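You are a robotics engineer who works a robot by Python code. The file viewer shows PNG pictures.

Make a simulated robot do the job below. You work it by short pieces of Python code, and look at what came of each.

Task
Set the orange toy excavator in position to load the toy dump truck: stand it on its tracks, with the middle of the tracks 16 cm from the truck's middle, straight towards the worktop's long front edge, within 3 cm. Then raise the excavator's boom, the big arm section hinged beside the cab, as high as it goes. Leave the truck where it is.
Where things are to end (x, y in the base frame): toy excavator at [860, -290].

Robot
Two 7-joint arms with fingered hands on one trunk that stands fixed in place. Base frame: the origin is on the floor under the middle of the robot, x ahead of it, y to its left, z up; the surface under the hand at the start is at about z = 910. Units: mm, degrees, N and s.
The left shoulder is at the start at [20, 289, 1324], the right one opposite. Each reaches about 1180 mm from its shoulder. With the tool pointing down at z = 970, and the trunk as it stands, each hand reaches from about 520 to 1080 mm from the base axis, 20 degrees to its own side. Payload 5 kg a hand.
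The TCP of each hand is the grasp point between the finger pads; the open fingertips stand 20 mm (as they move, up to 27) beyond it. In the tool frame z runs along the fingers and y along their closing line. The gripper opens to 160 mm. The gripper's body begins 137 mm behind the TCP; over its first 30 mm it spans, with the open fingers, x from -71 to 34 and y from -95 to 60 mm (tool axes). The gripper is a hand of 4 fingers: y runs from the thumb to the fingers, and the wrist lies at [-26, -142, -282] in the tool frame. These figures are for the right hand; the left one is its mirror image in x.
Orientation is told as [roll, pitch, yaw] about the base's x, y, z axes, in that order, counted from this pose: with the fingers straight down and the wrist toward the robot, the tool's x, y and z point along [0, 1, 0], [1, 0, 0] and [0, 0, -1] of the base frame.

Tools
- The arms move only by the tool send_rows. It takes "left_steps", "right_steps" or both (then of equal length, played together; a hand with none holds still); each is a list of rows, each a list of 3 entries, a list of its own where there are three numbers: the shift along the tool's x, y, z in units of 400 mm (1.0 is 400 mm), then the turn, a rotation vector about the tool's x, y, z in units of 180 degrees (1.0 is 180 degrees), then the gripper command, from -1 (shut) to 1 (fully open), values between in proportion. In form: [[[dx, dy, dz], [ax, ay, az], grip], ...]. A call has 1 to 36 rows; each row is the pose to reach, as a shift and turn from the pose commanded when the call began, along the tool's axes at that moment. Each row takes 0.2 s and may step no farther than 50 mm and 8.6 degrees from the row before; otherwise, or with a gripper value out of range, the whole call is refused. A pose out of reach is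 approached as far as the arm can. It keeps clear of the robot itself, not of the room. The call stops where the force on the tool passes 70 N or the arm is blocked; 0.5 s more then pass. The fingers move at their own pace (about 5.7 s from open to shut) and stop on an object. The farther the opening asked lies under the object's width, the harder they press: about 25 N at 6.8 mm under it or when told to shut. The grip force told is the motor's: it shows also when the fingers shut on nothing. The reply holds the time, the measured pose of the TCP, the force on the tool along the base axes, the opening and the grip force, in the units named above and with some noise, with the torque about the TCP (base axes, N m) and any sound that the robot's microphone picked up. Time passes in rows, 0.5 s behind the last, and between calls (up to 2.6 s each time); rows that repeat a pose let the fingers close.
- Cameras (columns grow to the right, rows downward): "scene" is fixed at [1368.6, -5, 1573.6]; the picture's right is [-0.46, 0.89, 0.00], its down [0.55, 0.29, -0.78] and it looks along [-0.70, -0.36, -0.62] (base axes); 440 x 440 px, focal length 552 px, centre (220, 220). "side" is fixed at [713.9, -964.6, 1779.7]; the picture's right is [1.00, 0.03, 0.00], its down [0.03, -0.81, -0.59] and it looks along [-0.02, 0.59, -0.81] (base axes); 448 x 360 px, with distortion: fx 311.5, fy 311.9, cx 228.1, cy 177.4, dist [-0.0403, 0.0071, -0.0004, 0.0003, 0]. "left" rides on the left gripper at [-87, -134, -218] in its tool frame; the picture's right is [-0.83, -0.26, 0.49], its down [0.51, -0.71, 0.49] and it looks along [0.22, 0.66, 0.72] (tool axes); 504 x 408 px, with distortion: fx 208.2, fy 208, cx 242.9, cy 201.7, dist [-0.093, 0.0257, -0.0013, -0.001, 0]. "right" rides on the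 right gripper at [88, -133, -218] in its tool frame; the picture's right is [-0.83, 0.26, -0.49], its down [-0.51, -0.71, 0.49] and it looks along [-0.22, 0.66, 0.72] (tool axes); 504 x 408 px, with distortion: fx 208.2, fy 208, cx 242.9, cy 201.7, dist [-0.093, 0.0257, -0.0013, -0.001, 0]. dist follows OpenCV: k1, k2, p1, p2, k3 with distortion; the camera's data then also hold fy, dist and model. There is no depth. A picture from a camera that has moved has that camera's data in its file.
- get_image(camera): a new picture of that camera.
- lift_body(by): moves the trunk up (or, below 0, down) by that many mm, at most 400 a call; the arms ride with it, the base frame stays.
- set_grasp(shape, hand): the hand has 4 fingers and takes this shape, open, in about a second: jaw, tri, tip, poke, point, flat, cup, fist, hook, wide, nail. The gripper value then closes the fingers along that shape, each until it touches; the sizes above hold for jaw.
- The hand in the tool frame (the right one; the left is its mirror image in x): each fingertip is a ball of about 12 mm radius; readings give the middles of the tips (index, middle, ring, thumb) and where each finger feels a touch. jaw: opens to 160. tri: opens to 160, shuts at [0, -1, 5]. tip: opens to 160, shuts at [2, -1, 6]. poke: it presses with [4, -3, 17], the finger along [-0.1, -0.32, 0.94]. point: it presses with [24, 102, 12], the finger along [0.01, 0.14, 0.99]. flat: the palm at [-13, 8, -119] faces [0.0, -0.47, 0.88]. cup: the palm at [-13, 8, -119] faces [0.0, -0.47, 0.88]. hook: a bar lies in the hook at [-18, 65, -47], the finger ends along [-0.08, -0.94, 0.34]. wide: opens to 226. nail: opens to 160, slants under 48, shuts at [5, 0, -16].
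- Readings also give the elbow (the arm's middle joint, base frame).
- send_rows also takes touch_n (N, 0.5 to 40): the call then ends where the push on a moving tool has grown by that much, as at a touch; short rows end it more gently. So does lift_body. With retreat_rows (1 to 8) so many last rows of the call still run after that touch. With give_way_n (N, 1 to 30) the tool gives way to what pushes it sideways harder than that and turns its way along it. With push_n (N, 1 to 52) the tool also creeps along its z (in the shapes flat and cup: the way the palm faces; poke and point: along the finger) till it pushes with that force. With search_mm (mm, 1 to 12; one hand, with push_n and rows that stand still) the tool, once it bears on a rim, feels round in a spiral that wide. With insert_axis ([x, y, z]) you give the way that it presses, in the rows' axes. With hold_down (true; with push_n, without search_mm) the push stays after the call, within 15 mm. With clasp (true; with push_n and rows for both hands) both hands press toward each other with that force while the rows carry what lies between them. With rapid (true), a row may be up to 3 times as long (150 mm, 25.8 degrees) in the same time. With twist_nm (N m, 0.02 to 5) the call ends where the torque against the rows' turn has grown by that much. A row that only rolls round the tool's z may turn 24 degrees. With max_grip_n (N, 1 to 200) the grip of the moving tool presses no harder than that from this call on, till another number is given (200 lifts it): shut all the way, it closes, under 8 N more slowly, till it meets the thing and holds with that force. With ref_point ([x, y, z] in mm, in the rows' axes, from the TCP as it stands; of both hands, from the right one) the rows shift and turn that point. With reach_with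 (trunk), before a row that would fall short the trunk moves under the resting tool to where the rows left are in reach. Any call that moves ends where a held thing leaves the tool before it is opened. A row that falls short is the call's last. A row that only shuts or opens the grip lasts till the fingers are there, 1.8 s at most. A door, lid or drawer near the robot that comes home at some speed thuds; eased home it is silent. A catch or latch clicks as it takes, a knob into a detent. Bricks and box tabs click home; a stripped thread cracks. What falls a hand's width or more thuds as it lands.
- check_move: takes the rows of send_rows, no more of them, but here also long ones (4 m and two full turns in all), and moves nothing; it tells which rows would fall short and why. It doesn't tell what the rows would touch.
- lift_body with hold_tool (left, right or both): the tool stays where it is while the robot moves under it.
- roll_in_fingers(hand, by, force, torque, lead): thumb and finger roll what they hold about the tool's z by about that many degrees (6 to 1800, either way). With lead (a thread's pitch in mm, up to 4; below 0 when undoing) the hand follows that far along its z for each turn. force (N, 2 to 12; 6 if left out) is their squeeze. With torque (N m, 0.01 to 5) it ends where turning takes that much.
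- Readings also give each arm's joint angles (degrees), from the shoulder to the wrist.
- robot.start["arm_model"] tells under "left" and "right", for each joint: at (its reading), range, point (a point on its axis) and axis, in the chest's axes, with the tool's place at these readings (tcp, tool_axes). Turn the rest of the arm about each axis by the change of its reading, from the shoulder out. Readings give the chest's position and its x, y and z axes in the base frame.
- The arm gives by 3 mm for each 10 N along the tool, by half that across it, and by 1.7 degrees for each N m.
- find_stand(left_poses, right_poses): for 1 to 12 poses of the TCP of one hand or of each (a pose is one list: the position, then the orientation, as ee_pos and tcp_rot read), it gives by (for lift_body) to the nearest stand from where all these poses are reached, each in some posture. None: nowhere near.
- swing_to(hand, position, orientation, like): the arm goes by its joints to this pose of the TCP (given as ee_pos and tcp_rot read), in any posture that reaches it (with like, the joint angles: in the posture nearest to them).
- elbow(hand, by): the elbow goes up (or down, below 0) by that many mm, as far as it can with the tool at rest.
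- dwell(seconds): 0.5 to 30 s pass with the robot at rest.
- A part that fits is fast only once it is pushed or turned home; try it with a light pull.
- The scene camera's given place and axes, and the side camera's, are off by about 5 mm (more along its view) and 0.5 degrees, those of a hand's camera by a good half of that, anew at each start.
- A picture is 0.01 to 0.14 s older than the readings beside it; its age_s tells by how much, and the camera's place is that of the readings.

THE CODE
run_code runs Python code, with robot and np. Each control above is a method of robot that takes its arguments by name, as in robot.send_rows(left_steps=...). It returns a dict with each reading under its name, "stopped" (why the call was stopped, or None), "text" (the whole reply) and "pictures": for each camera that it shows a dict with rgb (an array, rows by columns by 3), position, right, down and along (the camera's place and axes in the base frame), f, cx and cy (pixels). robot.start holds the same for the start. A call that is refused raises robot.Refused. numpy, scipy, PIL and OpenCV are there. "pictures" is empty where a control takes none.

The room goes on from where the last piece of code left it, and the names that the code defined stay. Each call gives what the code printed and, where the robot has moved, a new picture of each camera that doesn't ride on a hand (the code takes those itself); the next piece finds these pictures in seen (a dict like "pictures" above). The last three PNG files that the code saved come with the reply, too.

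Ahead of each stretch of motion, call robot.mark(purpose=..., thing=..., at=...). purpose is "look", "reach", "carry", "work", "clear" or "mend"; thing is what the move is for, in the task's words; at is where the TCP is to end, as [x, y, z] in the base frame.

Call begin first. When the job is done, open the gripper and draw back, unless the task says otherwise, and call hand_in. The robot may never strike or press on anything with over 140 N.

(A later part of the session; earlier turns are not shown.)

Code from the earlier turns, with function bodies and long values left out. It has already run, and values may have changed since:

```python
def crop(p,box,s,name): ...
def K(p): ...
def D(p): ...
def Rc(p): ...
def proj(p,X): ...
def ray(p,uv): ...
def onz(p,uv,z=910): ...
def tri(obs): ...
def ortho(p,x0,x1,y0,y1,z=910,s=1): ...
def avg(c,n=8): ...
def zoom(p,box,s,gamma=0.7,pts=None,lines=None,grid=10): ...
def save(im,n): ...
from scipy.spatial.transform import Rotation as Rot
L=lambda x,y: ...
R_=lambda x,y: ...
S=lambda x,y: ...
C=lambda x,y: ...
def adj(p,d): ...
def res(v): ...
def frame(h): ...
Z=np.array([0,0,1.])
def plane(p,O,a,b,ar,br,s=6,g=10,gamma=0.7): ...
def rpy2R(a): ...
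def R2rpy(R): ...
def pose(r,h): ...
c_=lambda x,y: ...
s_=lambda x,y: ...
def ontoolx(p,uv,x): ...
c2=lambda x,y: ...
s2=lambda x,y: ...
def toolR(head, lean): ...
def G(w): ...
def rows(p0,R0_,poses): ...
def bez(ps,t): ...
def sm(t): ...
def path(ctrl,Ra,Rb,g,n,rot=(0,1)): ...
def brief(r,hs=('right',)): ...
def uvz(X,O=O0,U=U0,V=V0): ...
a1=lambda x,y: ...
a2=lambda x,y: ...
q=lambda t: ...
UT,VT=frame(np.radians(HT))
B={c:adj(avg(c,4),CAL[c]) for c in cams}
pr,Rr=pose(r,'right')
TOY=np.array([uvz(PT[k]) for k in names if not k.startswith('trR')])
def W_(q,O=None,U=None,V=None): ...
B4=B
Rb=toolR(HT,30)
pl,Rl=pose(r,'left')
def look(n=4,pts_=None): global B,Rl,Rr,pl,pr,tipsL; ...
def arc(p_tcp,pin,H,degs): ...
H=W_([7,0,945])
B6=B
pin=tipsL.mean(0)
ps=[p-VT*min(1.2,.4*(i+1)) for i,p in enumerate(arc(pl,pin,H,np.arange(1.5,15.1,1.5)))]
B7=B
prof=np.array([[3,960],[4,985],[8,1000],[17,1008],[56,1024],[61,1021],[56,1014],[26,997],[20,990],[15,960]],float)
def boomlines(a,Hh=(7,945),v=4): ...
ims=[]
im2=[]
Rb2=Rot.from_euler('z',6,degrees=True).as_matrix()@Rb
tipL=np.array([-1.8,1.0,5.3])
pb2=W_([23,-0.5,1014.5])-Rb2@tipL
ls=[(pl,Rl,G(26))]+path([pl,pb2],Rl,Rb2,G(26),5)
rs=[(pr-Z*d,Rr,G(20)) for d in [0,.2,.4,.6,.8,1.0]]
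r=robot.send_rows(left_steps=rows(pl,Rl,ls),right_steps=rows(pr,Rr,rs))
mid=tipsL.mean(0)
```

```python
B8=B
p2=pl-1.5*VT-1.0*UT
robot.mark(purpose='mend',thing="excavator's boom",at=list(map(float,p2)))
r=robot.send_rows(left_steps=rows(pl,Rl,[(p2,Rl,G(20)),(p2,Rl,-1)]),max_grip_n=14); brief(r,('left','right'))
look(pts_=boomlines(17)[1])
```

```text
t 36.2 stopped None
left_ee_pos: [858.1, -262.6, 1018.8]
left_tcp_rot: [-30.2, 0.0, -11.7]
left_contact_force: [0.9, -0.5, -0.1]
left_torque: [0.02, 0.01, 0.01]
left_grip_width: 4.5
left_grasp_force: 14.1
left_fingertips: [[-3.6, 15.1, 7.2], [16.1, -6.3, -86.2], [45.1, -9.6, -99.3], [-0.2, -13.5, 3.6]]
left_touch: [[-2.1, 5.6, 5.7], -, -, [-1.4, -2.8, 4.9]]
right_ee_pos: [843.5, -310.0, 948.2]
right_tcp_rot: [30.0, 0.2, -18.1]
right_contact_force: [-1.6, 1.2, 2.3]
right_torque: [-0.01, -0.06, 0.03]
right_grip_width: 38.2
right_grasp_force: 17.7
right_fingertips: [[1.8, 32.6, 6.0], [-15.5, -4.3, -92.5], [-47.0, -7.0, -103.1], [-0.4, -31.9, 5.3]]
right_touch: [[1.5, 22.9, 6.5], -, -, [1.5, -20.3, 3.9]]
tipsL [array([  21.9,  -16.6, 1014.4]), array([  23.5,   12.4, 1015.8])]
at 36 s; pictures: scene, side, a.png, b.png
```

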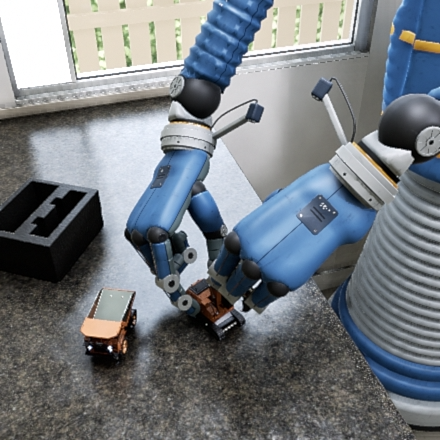

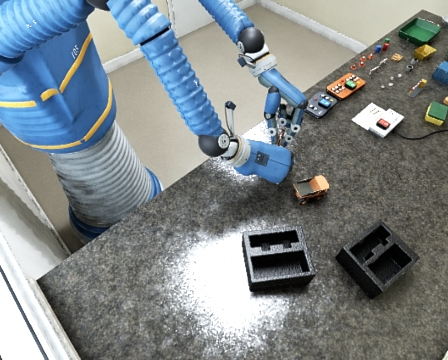

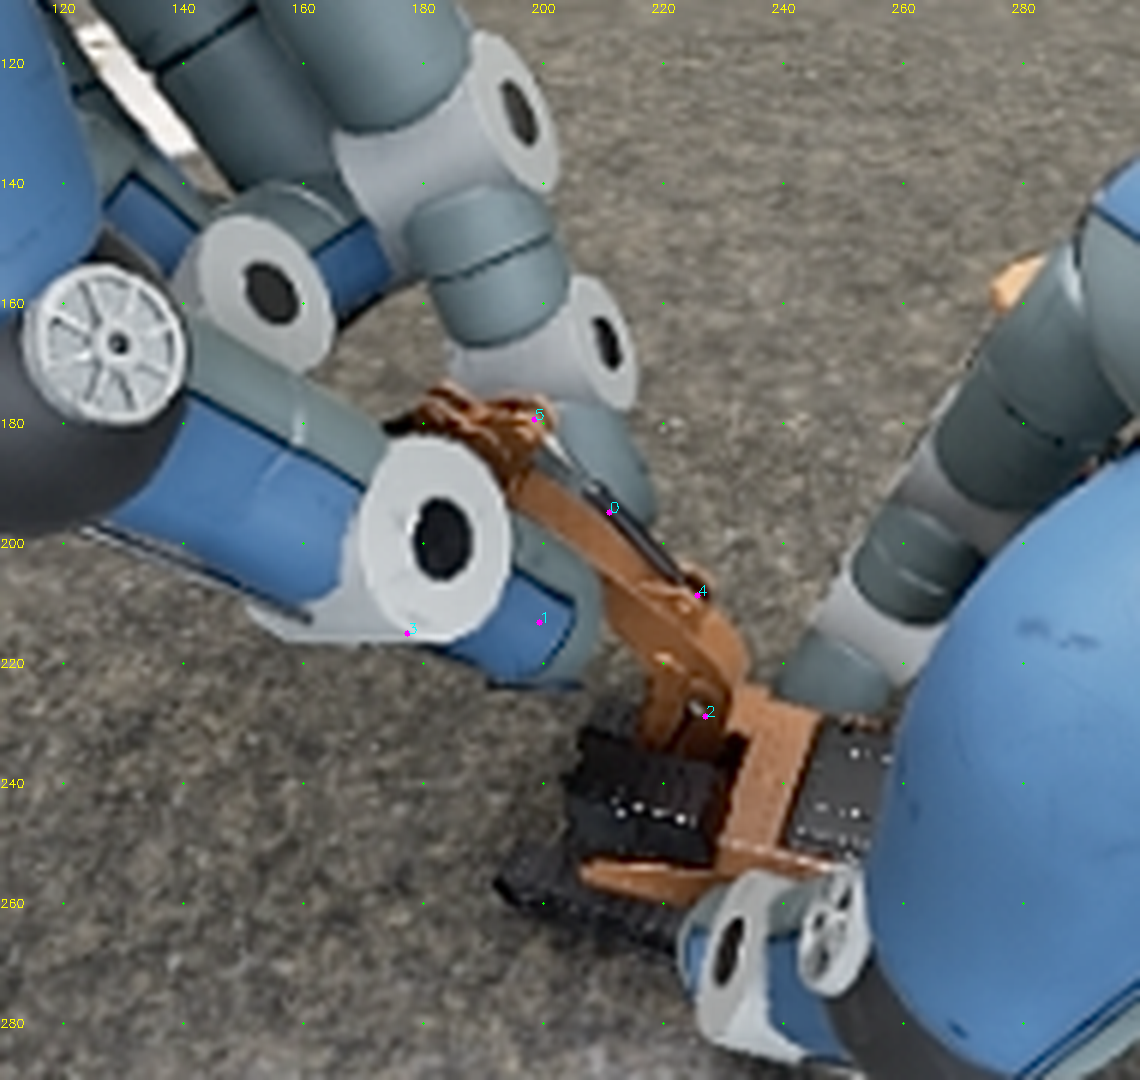

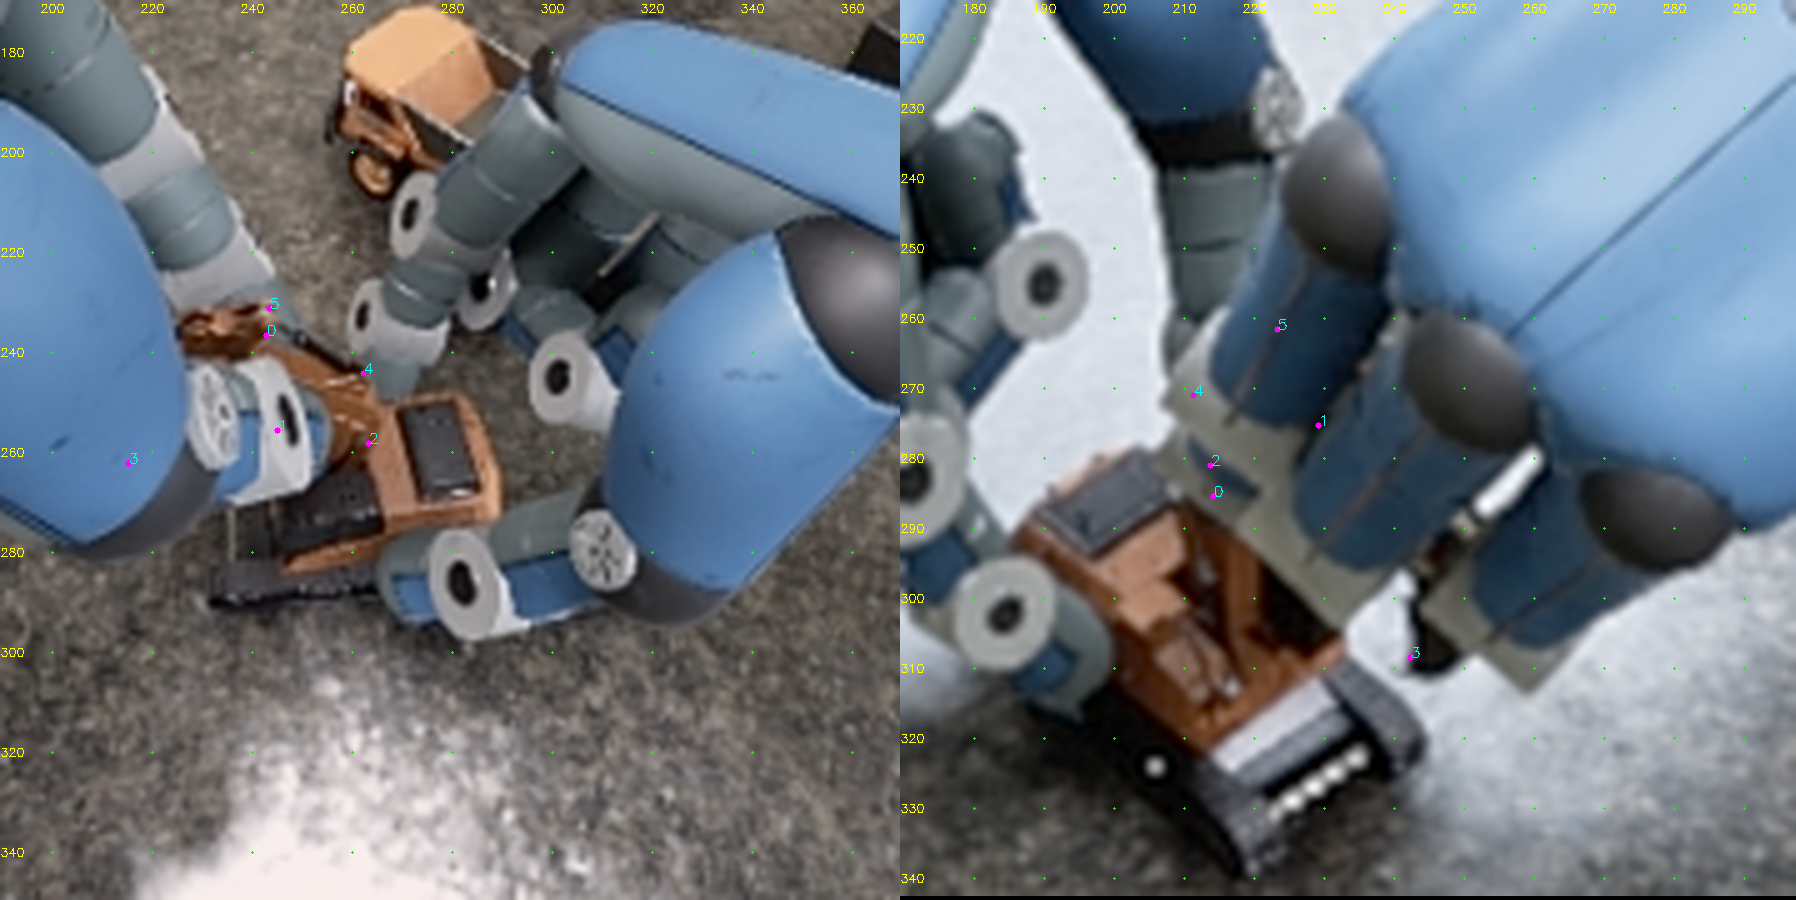

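```python
B9=B; r9=r
pin=tipsL.mean(0)
ps=arc(pl,pin,H,np.arange(1,7.1,1))
robot.mark(purpose='work',thing="excavator's boom",at=list(map(float,ps[-1])))
r=robot.send_rows(left_steps=rows(pl,Rl,[(p,Rl,-1) for p in ps]),touch_n=4); brief(r,('left','right'))
look(pts_=boomlines(17)[1])
F=np.array(r['left_contact_force']);print('F uvz',F@UT,F@VT,F[2])
pp=np.vstack([boomlines(17)[1],W_(TOY[[5,9,11]])])
save(np.vstack([np.hstack([zoom(Bk['right'],(165,165,275,275),7,pts=pp,gamma=.55),zoom(Bk['scene'],(170,245,280,355),7,pts=pp,gamma=.55)]) for Bk in (B9,B)]),'c.png')
```

```text
t 38.1 stopped stopped in row 7 (left hand): the force on the tool changed by as much as was asked; the commanded pose now lies on the row's line, as far along as the tool got
left_ee_pos: [856.4, -266.7, 1019.5]
left_tcp_rot: [-30.2, 0.0, -11.7]
left_contact_force: [0.2, 0.8, 0.6]
left_torque: [0.04, 0.0, 0.03]
left_grip_width: 4.3
left_grasp_force: 14.2
left_fingertips: [[-3.6, 15.1, 7.2], [16.2, -2.9, -92.0], [45.5, -7.5, -102.4], [-0.2, -13.5, 3.6]]
left_touch: [[-1.5, 5.3, 5.0], -, -, [-1.2, -2.3, 5.3]]
right_ee_pos: [841.9, -310.0, 947.9]
right_tcp_rot: [30.0, 0.2, -18.1]
right_contact_force: [-1.4, -0.5, 0.0]
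right_torque: [0.02, -0.06, 0.0]
right_grip_width: 38.6
right_grasp_force: 17.8
right_fingertips: [[1.8, 32.6, 6.0], [-15.5, -4.3, -92.5], [-47.0, -7.0, -103.1], [-0.4, -31.9, 5.3]]
right_touch: [[0.9, 22.7, 5.8], -, -, [1.2, -20.0, 4.2]]
stopped in row 7 (left hand): the force on the tool changed by as much as was asked; the commanded pose now lies on the row's line, as far along as the tool got
tipsL [array([  17.5,  -16.2, 1015.1]), array([  19.1,   12.7, 1016.5])]
F uvz 0.8226486119111124 0.05700229224092726 0.6
at 38 s; pictures: scene, side, a.png, b.png, c.png
```

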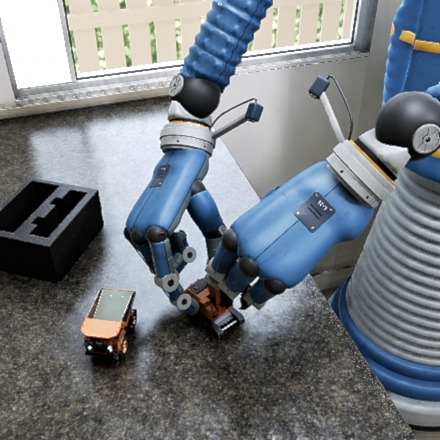

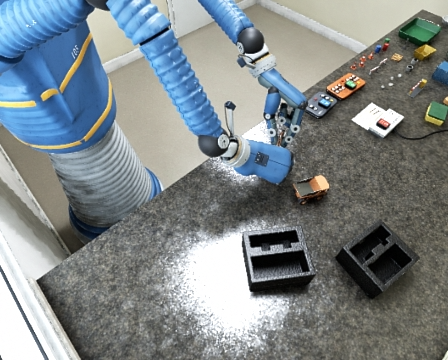

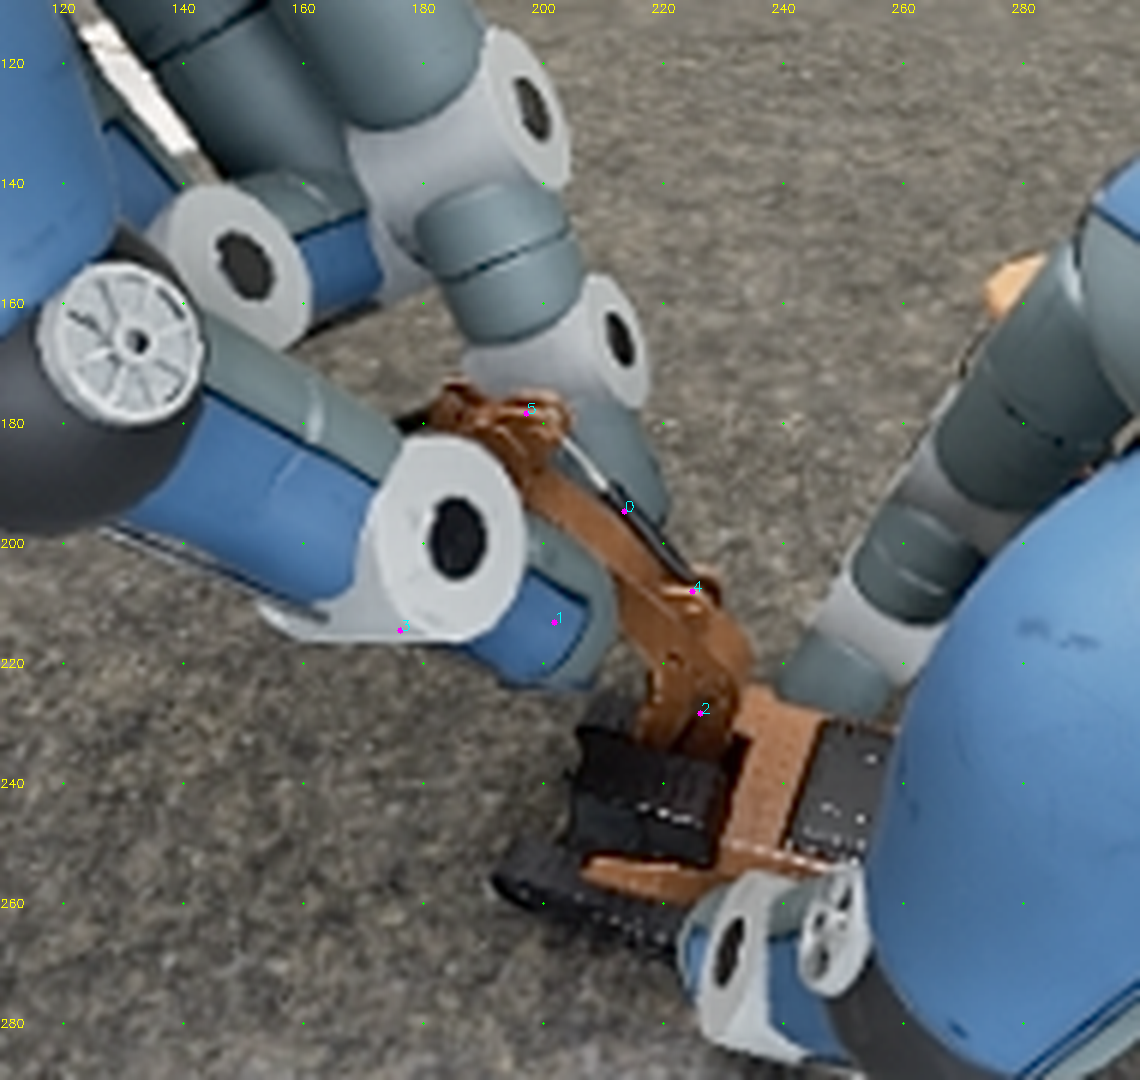

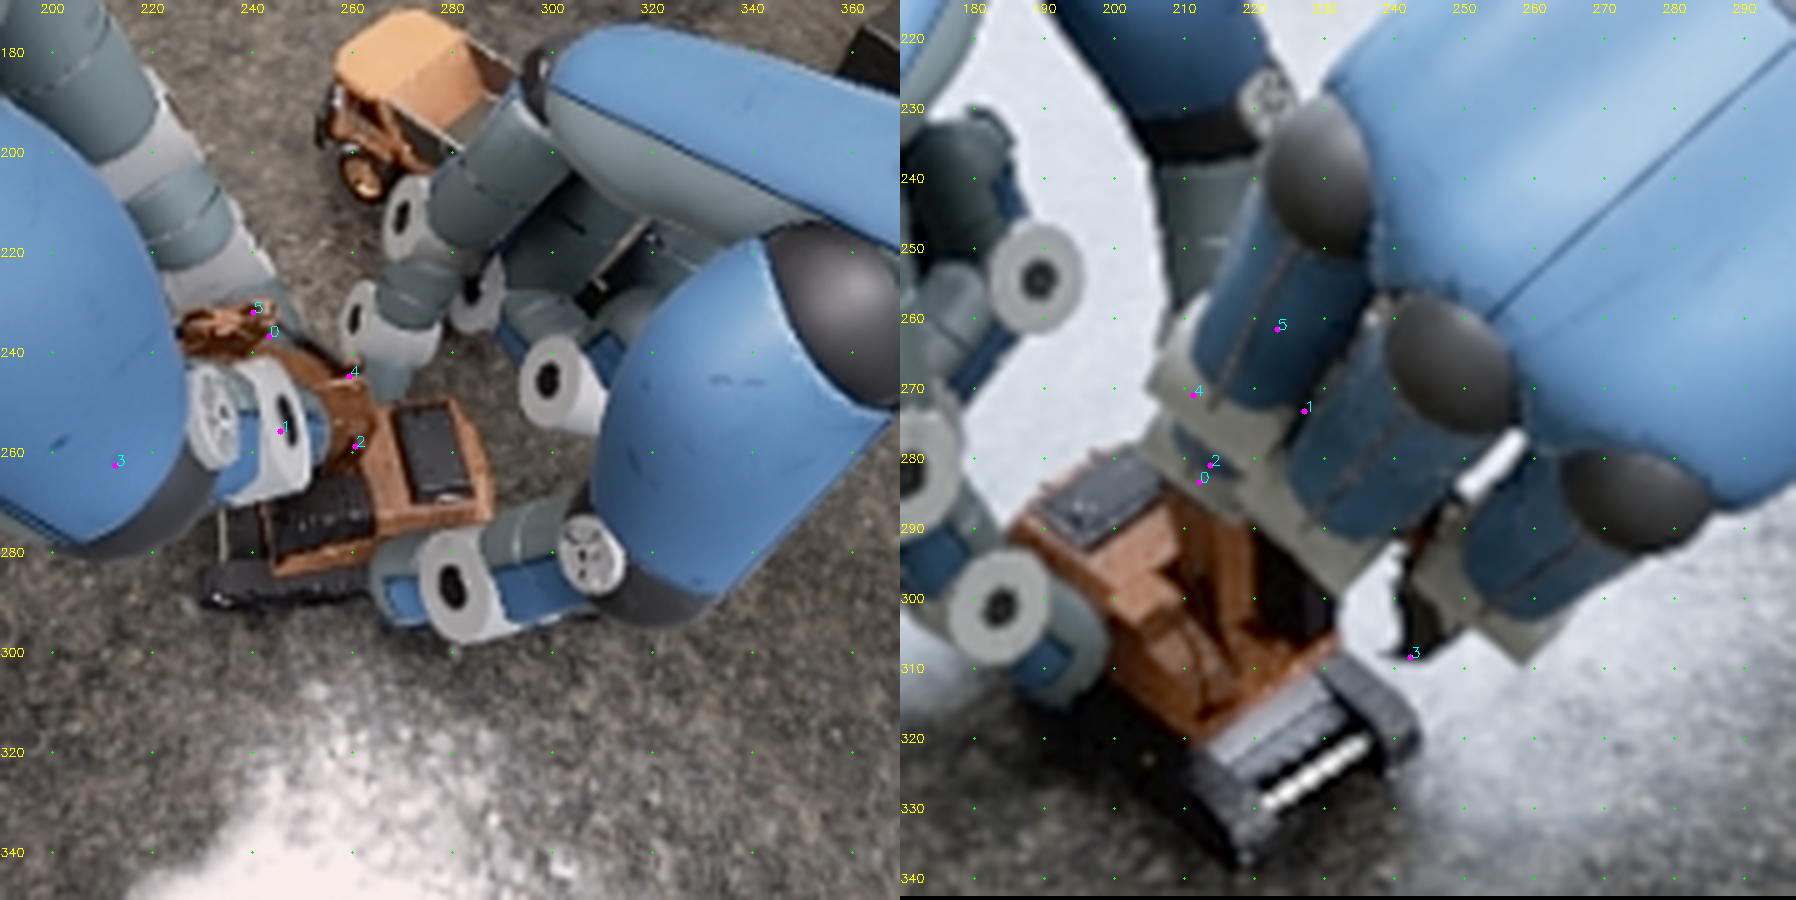

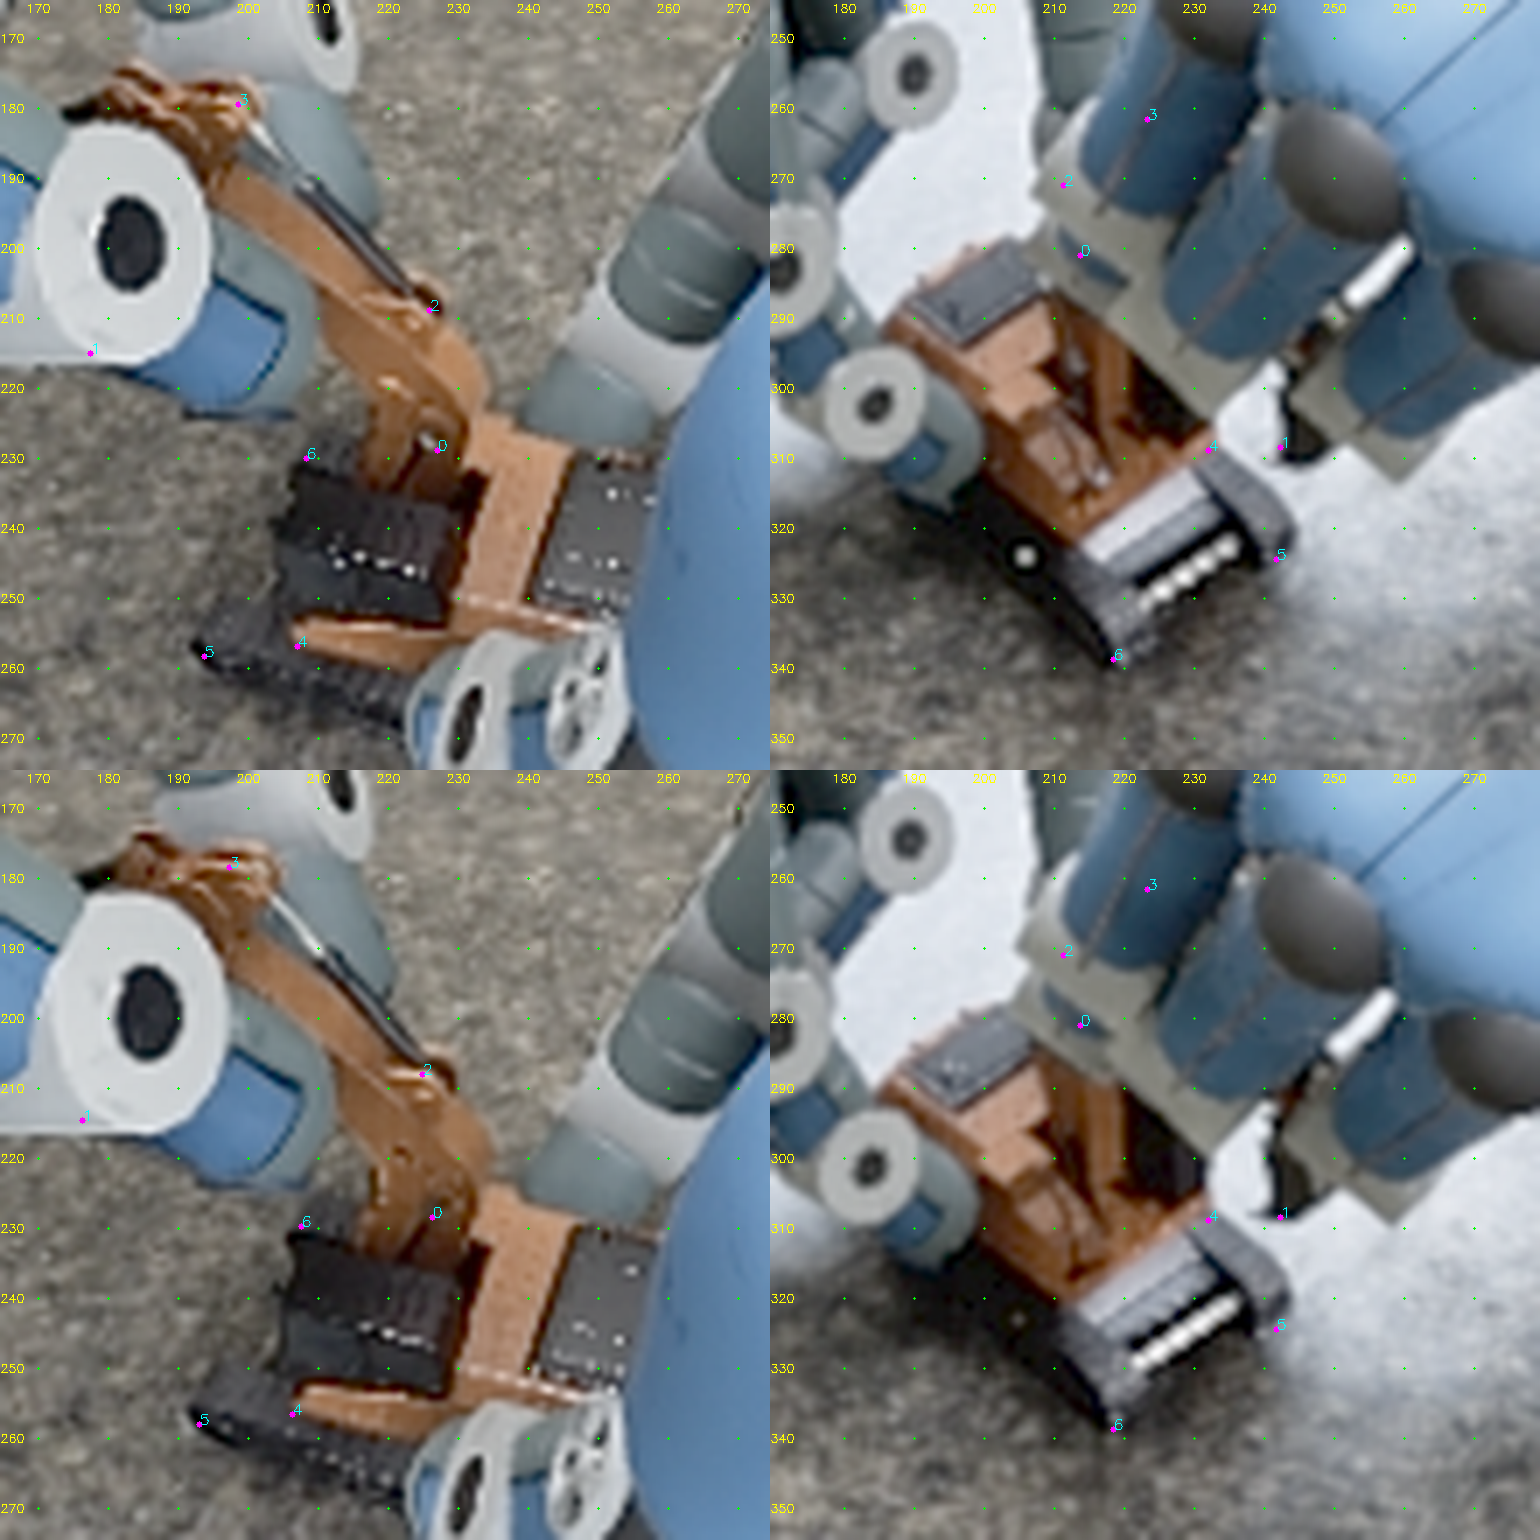

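```python
B10=B; r10=r
pin=tipsL.mean(0)
ps=arc(pl,pin,H,[0,0.3,1,2,3,3,3,3])
rs=[(pr-Z*d,Rr,G(20)) for d in [1.2,2.4,3.2,3.2,3.2,3.2,3.2,3.2]]
robot.mark(purpose='work',thing="excavator's boom",at=list(map(float,ps[-1])))
r=robot.send_rows(left_steps=rows(pl,Rl,[(p,Rl,-1) for p in ps]),right_steps=rows(pr,Rr,rs)); brief(r,('left','right'))
look(pts_=boomlines(17)[1])
def hinge_moment():
    F=np.array(r.get('left_mean force',r['left_contact_force']));T=np.array(r['left_torque'])
    print('F uvz',round(F@UT,2),round(F@VT,2),F[2],'moment on hinge',round((np.cross((pl-H)/1000,F)+T)@VT,3))
hinge_moment()
save(np.vstack([np.hstack([zoom(Bk['right'],(165,165,275,275),7,pts=pp,gamma=.55),zoom(Bk['scene'],(170,245,280,355),7,pts=pp,gamma=.55)]) for Bk in (B9,B)]),'c.png')
```

```text
t 39.8 stopped None
left_ee_pos: [855.9, -269.4, 1021.2]
left_tcp_rot: [-30.1, 0.0, -11.7]
left_contact_force: [1.1, 3.4, 2.0]
left_mean force: [1.0, 3.03, 1.46]
left_torque: [0.01, 0.02, 0.06]
left_grip_width: 4.3
left_grasp_force: 13.8
left_fingertips: [[-3.6, 15.1, 7.2], [15.2, -3.2, -92.1], [45.5, -7.5, -102.4], [-0.2, -13.5, 3.6]]
left_touch: [[-3.1, 6.4, 6.3], -, -, [-1.6, -1.9, 4.8]]
right_ee_pos: [842.4, -312.0, 947.4]
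right_tcp_rot: [30.1, 0.0, -18.0]
right_contact_force: [-3.5, -2.7, 5.4]
right_mean force: [-2.81, -2.99, 5.59]
right_torque: [0.02, -0.02, -0.01]
right_grip_width: 38.5
right_grasp_force: 17.9
right_fingertips: [[1.8, 32.6, 6.0], [-15.5, -4.3, -92.5], [-47.0, -7.0, -103.1], [-0.4, -31.9, 5.3]]
right_touch: [[1.6, 22.7, 6.2], -, -, [0.2, -19.6, 4.1]]
tipsL [array([  14.8,  -16.6, 1016.8]), array([  16.4,   12.4, 1018.2])]
F uvz 3.19 -0.01 1.46 moment on hinge 0.221
at 40 s; pictures: scene, side, a.png, b.png, c.png
```

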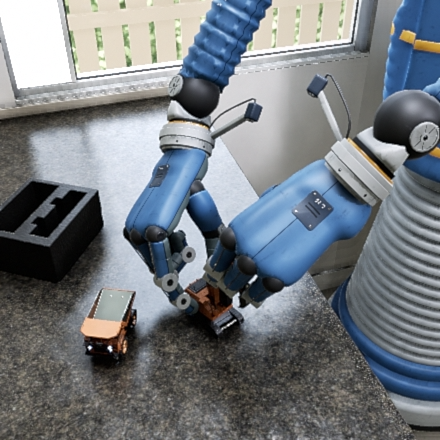

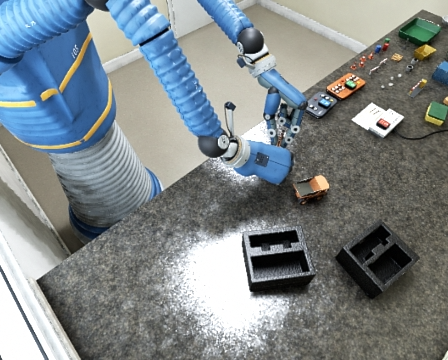

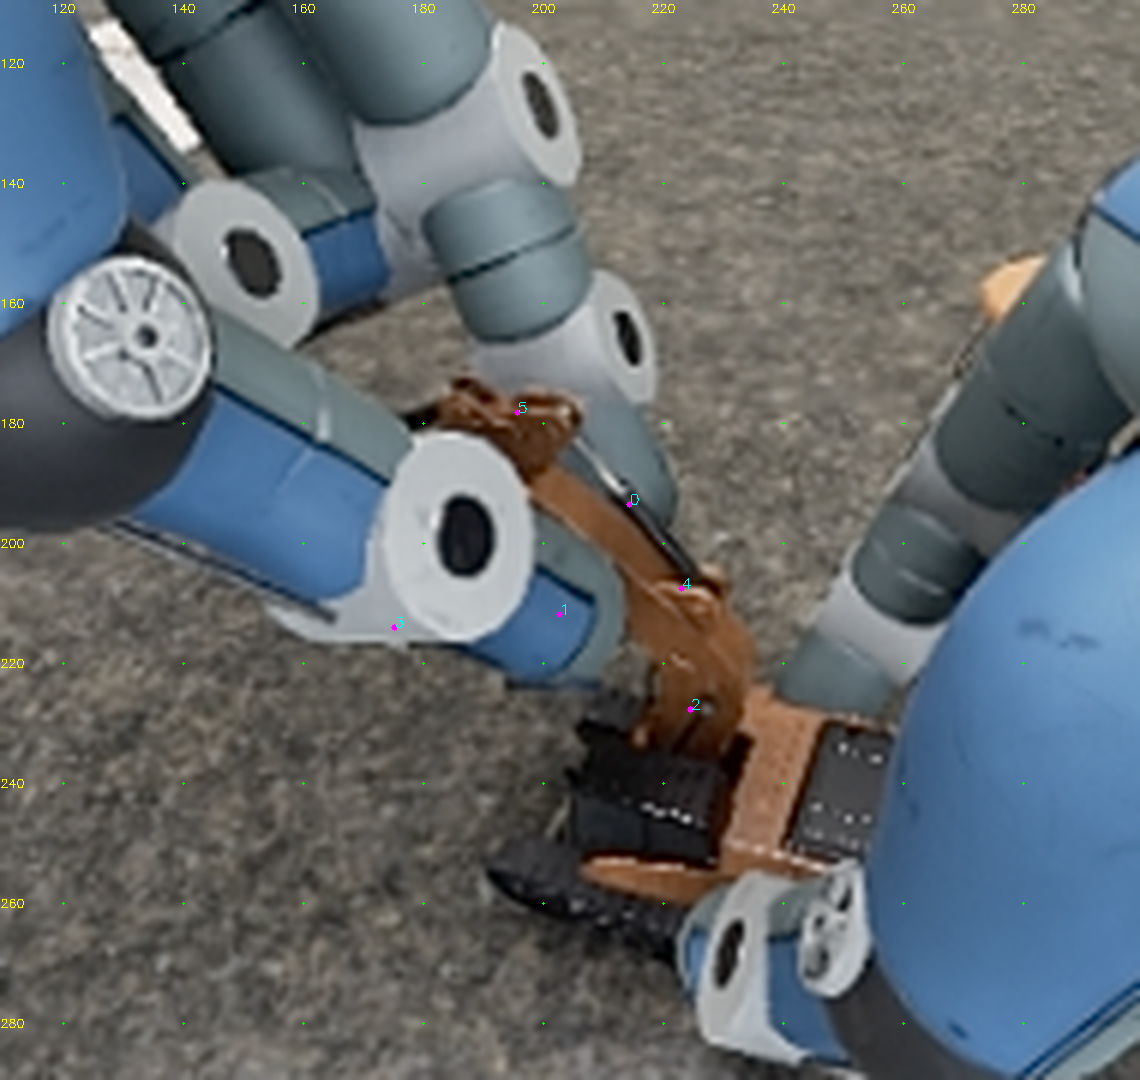

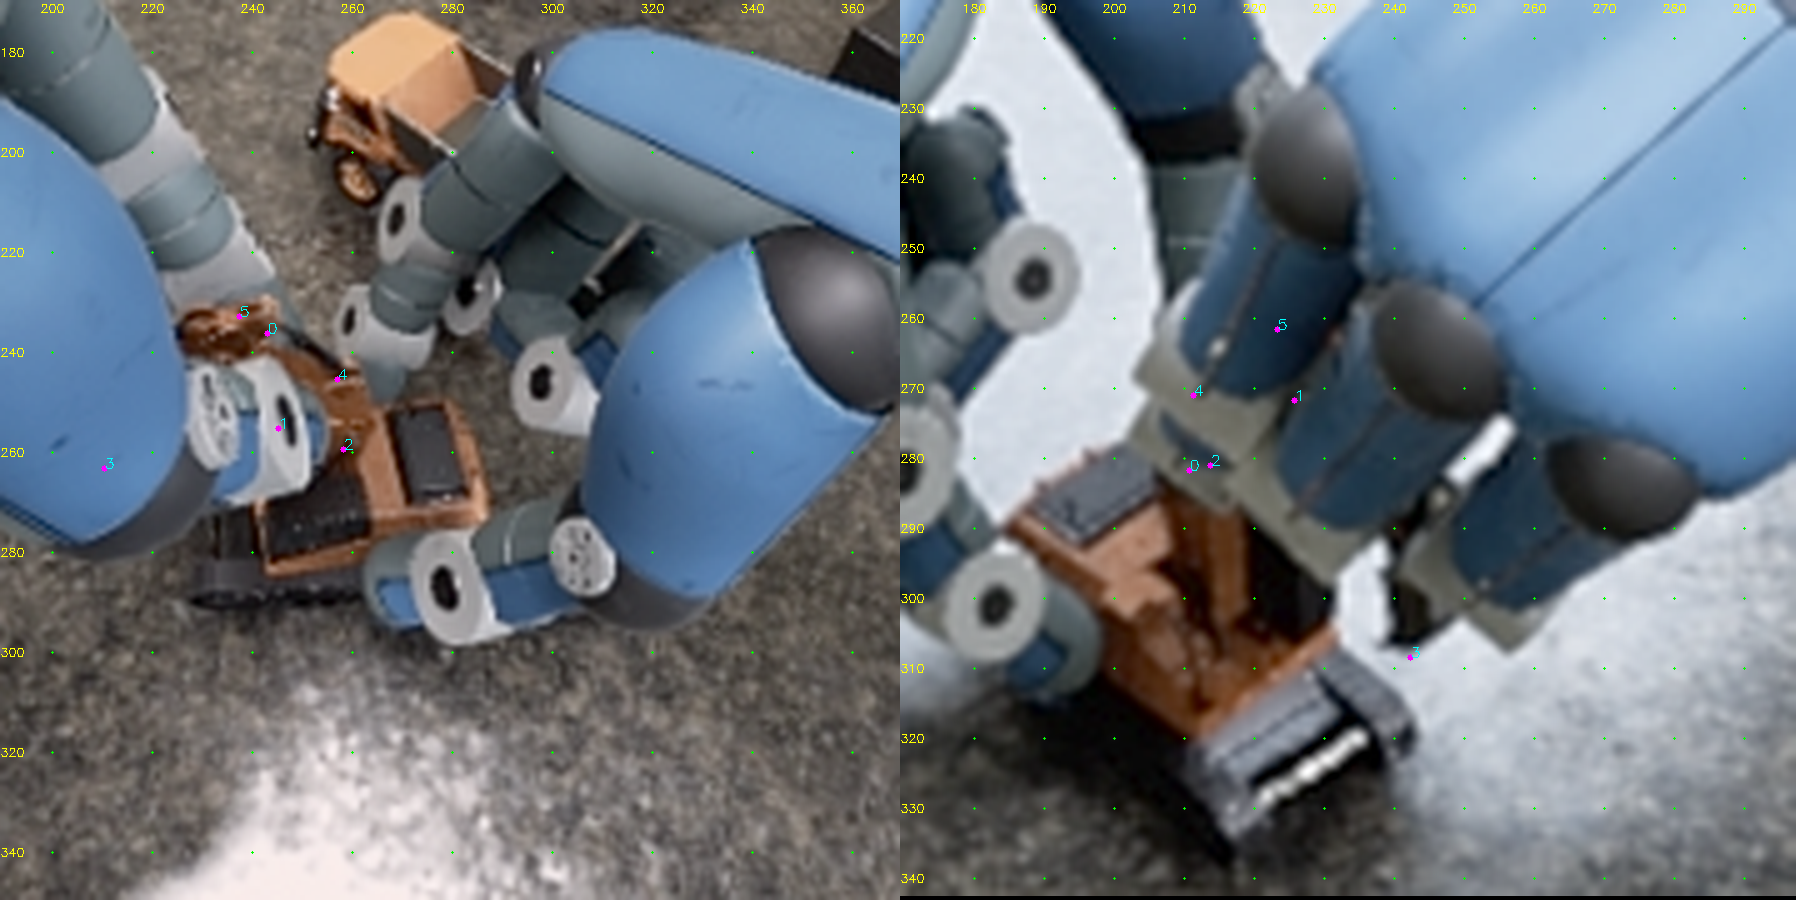

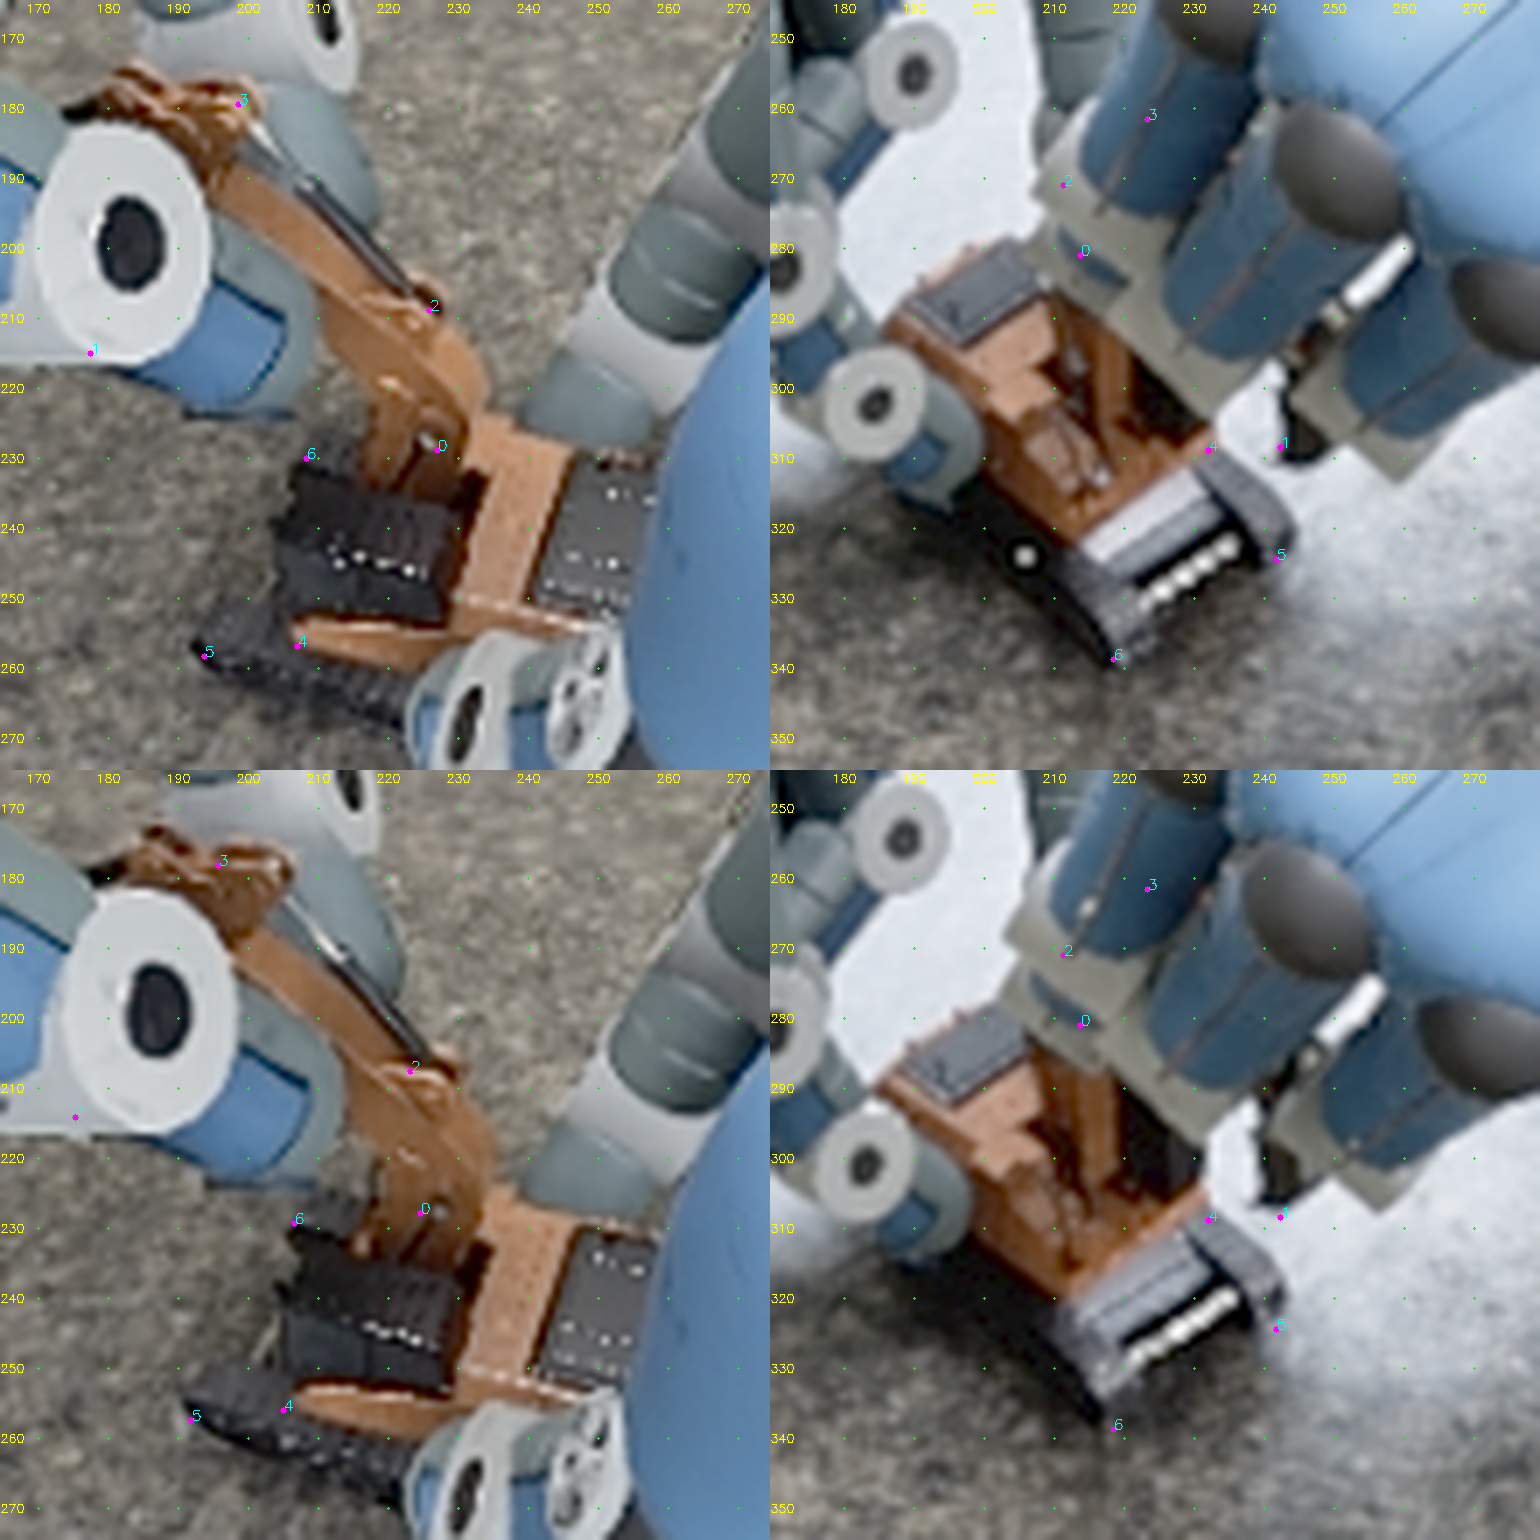

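```python
B11=B
pe=pl-Rl[:,2]*130+np.array([-25,35,0])
robot.mark(purpose='clear',thing="excavator's boom",at=list(map(float,pe)))
ls=[(pl,Rl,G(36))]+path([pl,pl-Rl[:,2]*80,pe],Rl,Rl,G(70),8)
r=robot.send_rows(left_steps=rows(pl,Rl,ls)); brief(r,('left','right'))
look(pts_=np.vstack([boomlines(17)[1],W_(TOY[[0,1,2,3,5,6,9,11]])]))
```

```text
t 43.4 stopped None
left_ee_pos: [843.1, -172.7, 1133.2]
left_tcp_rot: [-30.2, -0.1, -11.7]
left_contact_force: [-0.4, 0.3, 0.0]
left_torque: [0.03, 0.0, -0.02]
left_grip_width: 66.6
left_grasp_force: 0.1
left_fingertips: [[0.1, 46.5, 6.5], [14.6, -4.5, -74.4], [45.5, -10.6, -87.4], [-0.9, -49.0, 3.9]]
right_ee_pos: [842.9, -311.5, 947.8]
right_tcp_rot: [30.2, 0.1, -17.9]
right_contact_force: [-0.4, -0.1, 4.2]
right_torque: [0.0, -0.04, -0.01]
right_grip_width: 38.8
right_grasp_force: 18.2
right_fingertips: [[1.8, 32.6, 6.0], [-15.5, -4.3, -92.5], [-47.0, -7.0, -103.1], [1.8, -31.0, 5.4]]
right_touch: [[0.9, 23.3, 6.3], -, -, [0.8, -20.2, 3.6]]
tipsL [array([ 109.8,   -5.3, 1127.6]), array([  99.7,   89.6, 1130.2])]
at 43 s; pictures: scene, side, a.png, b.png
```

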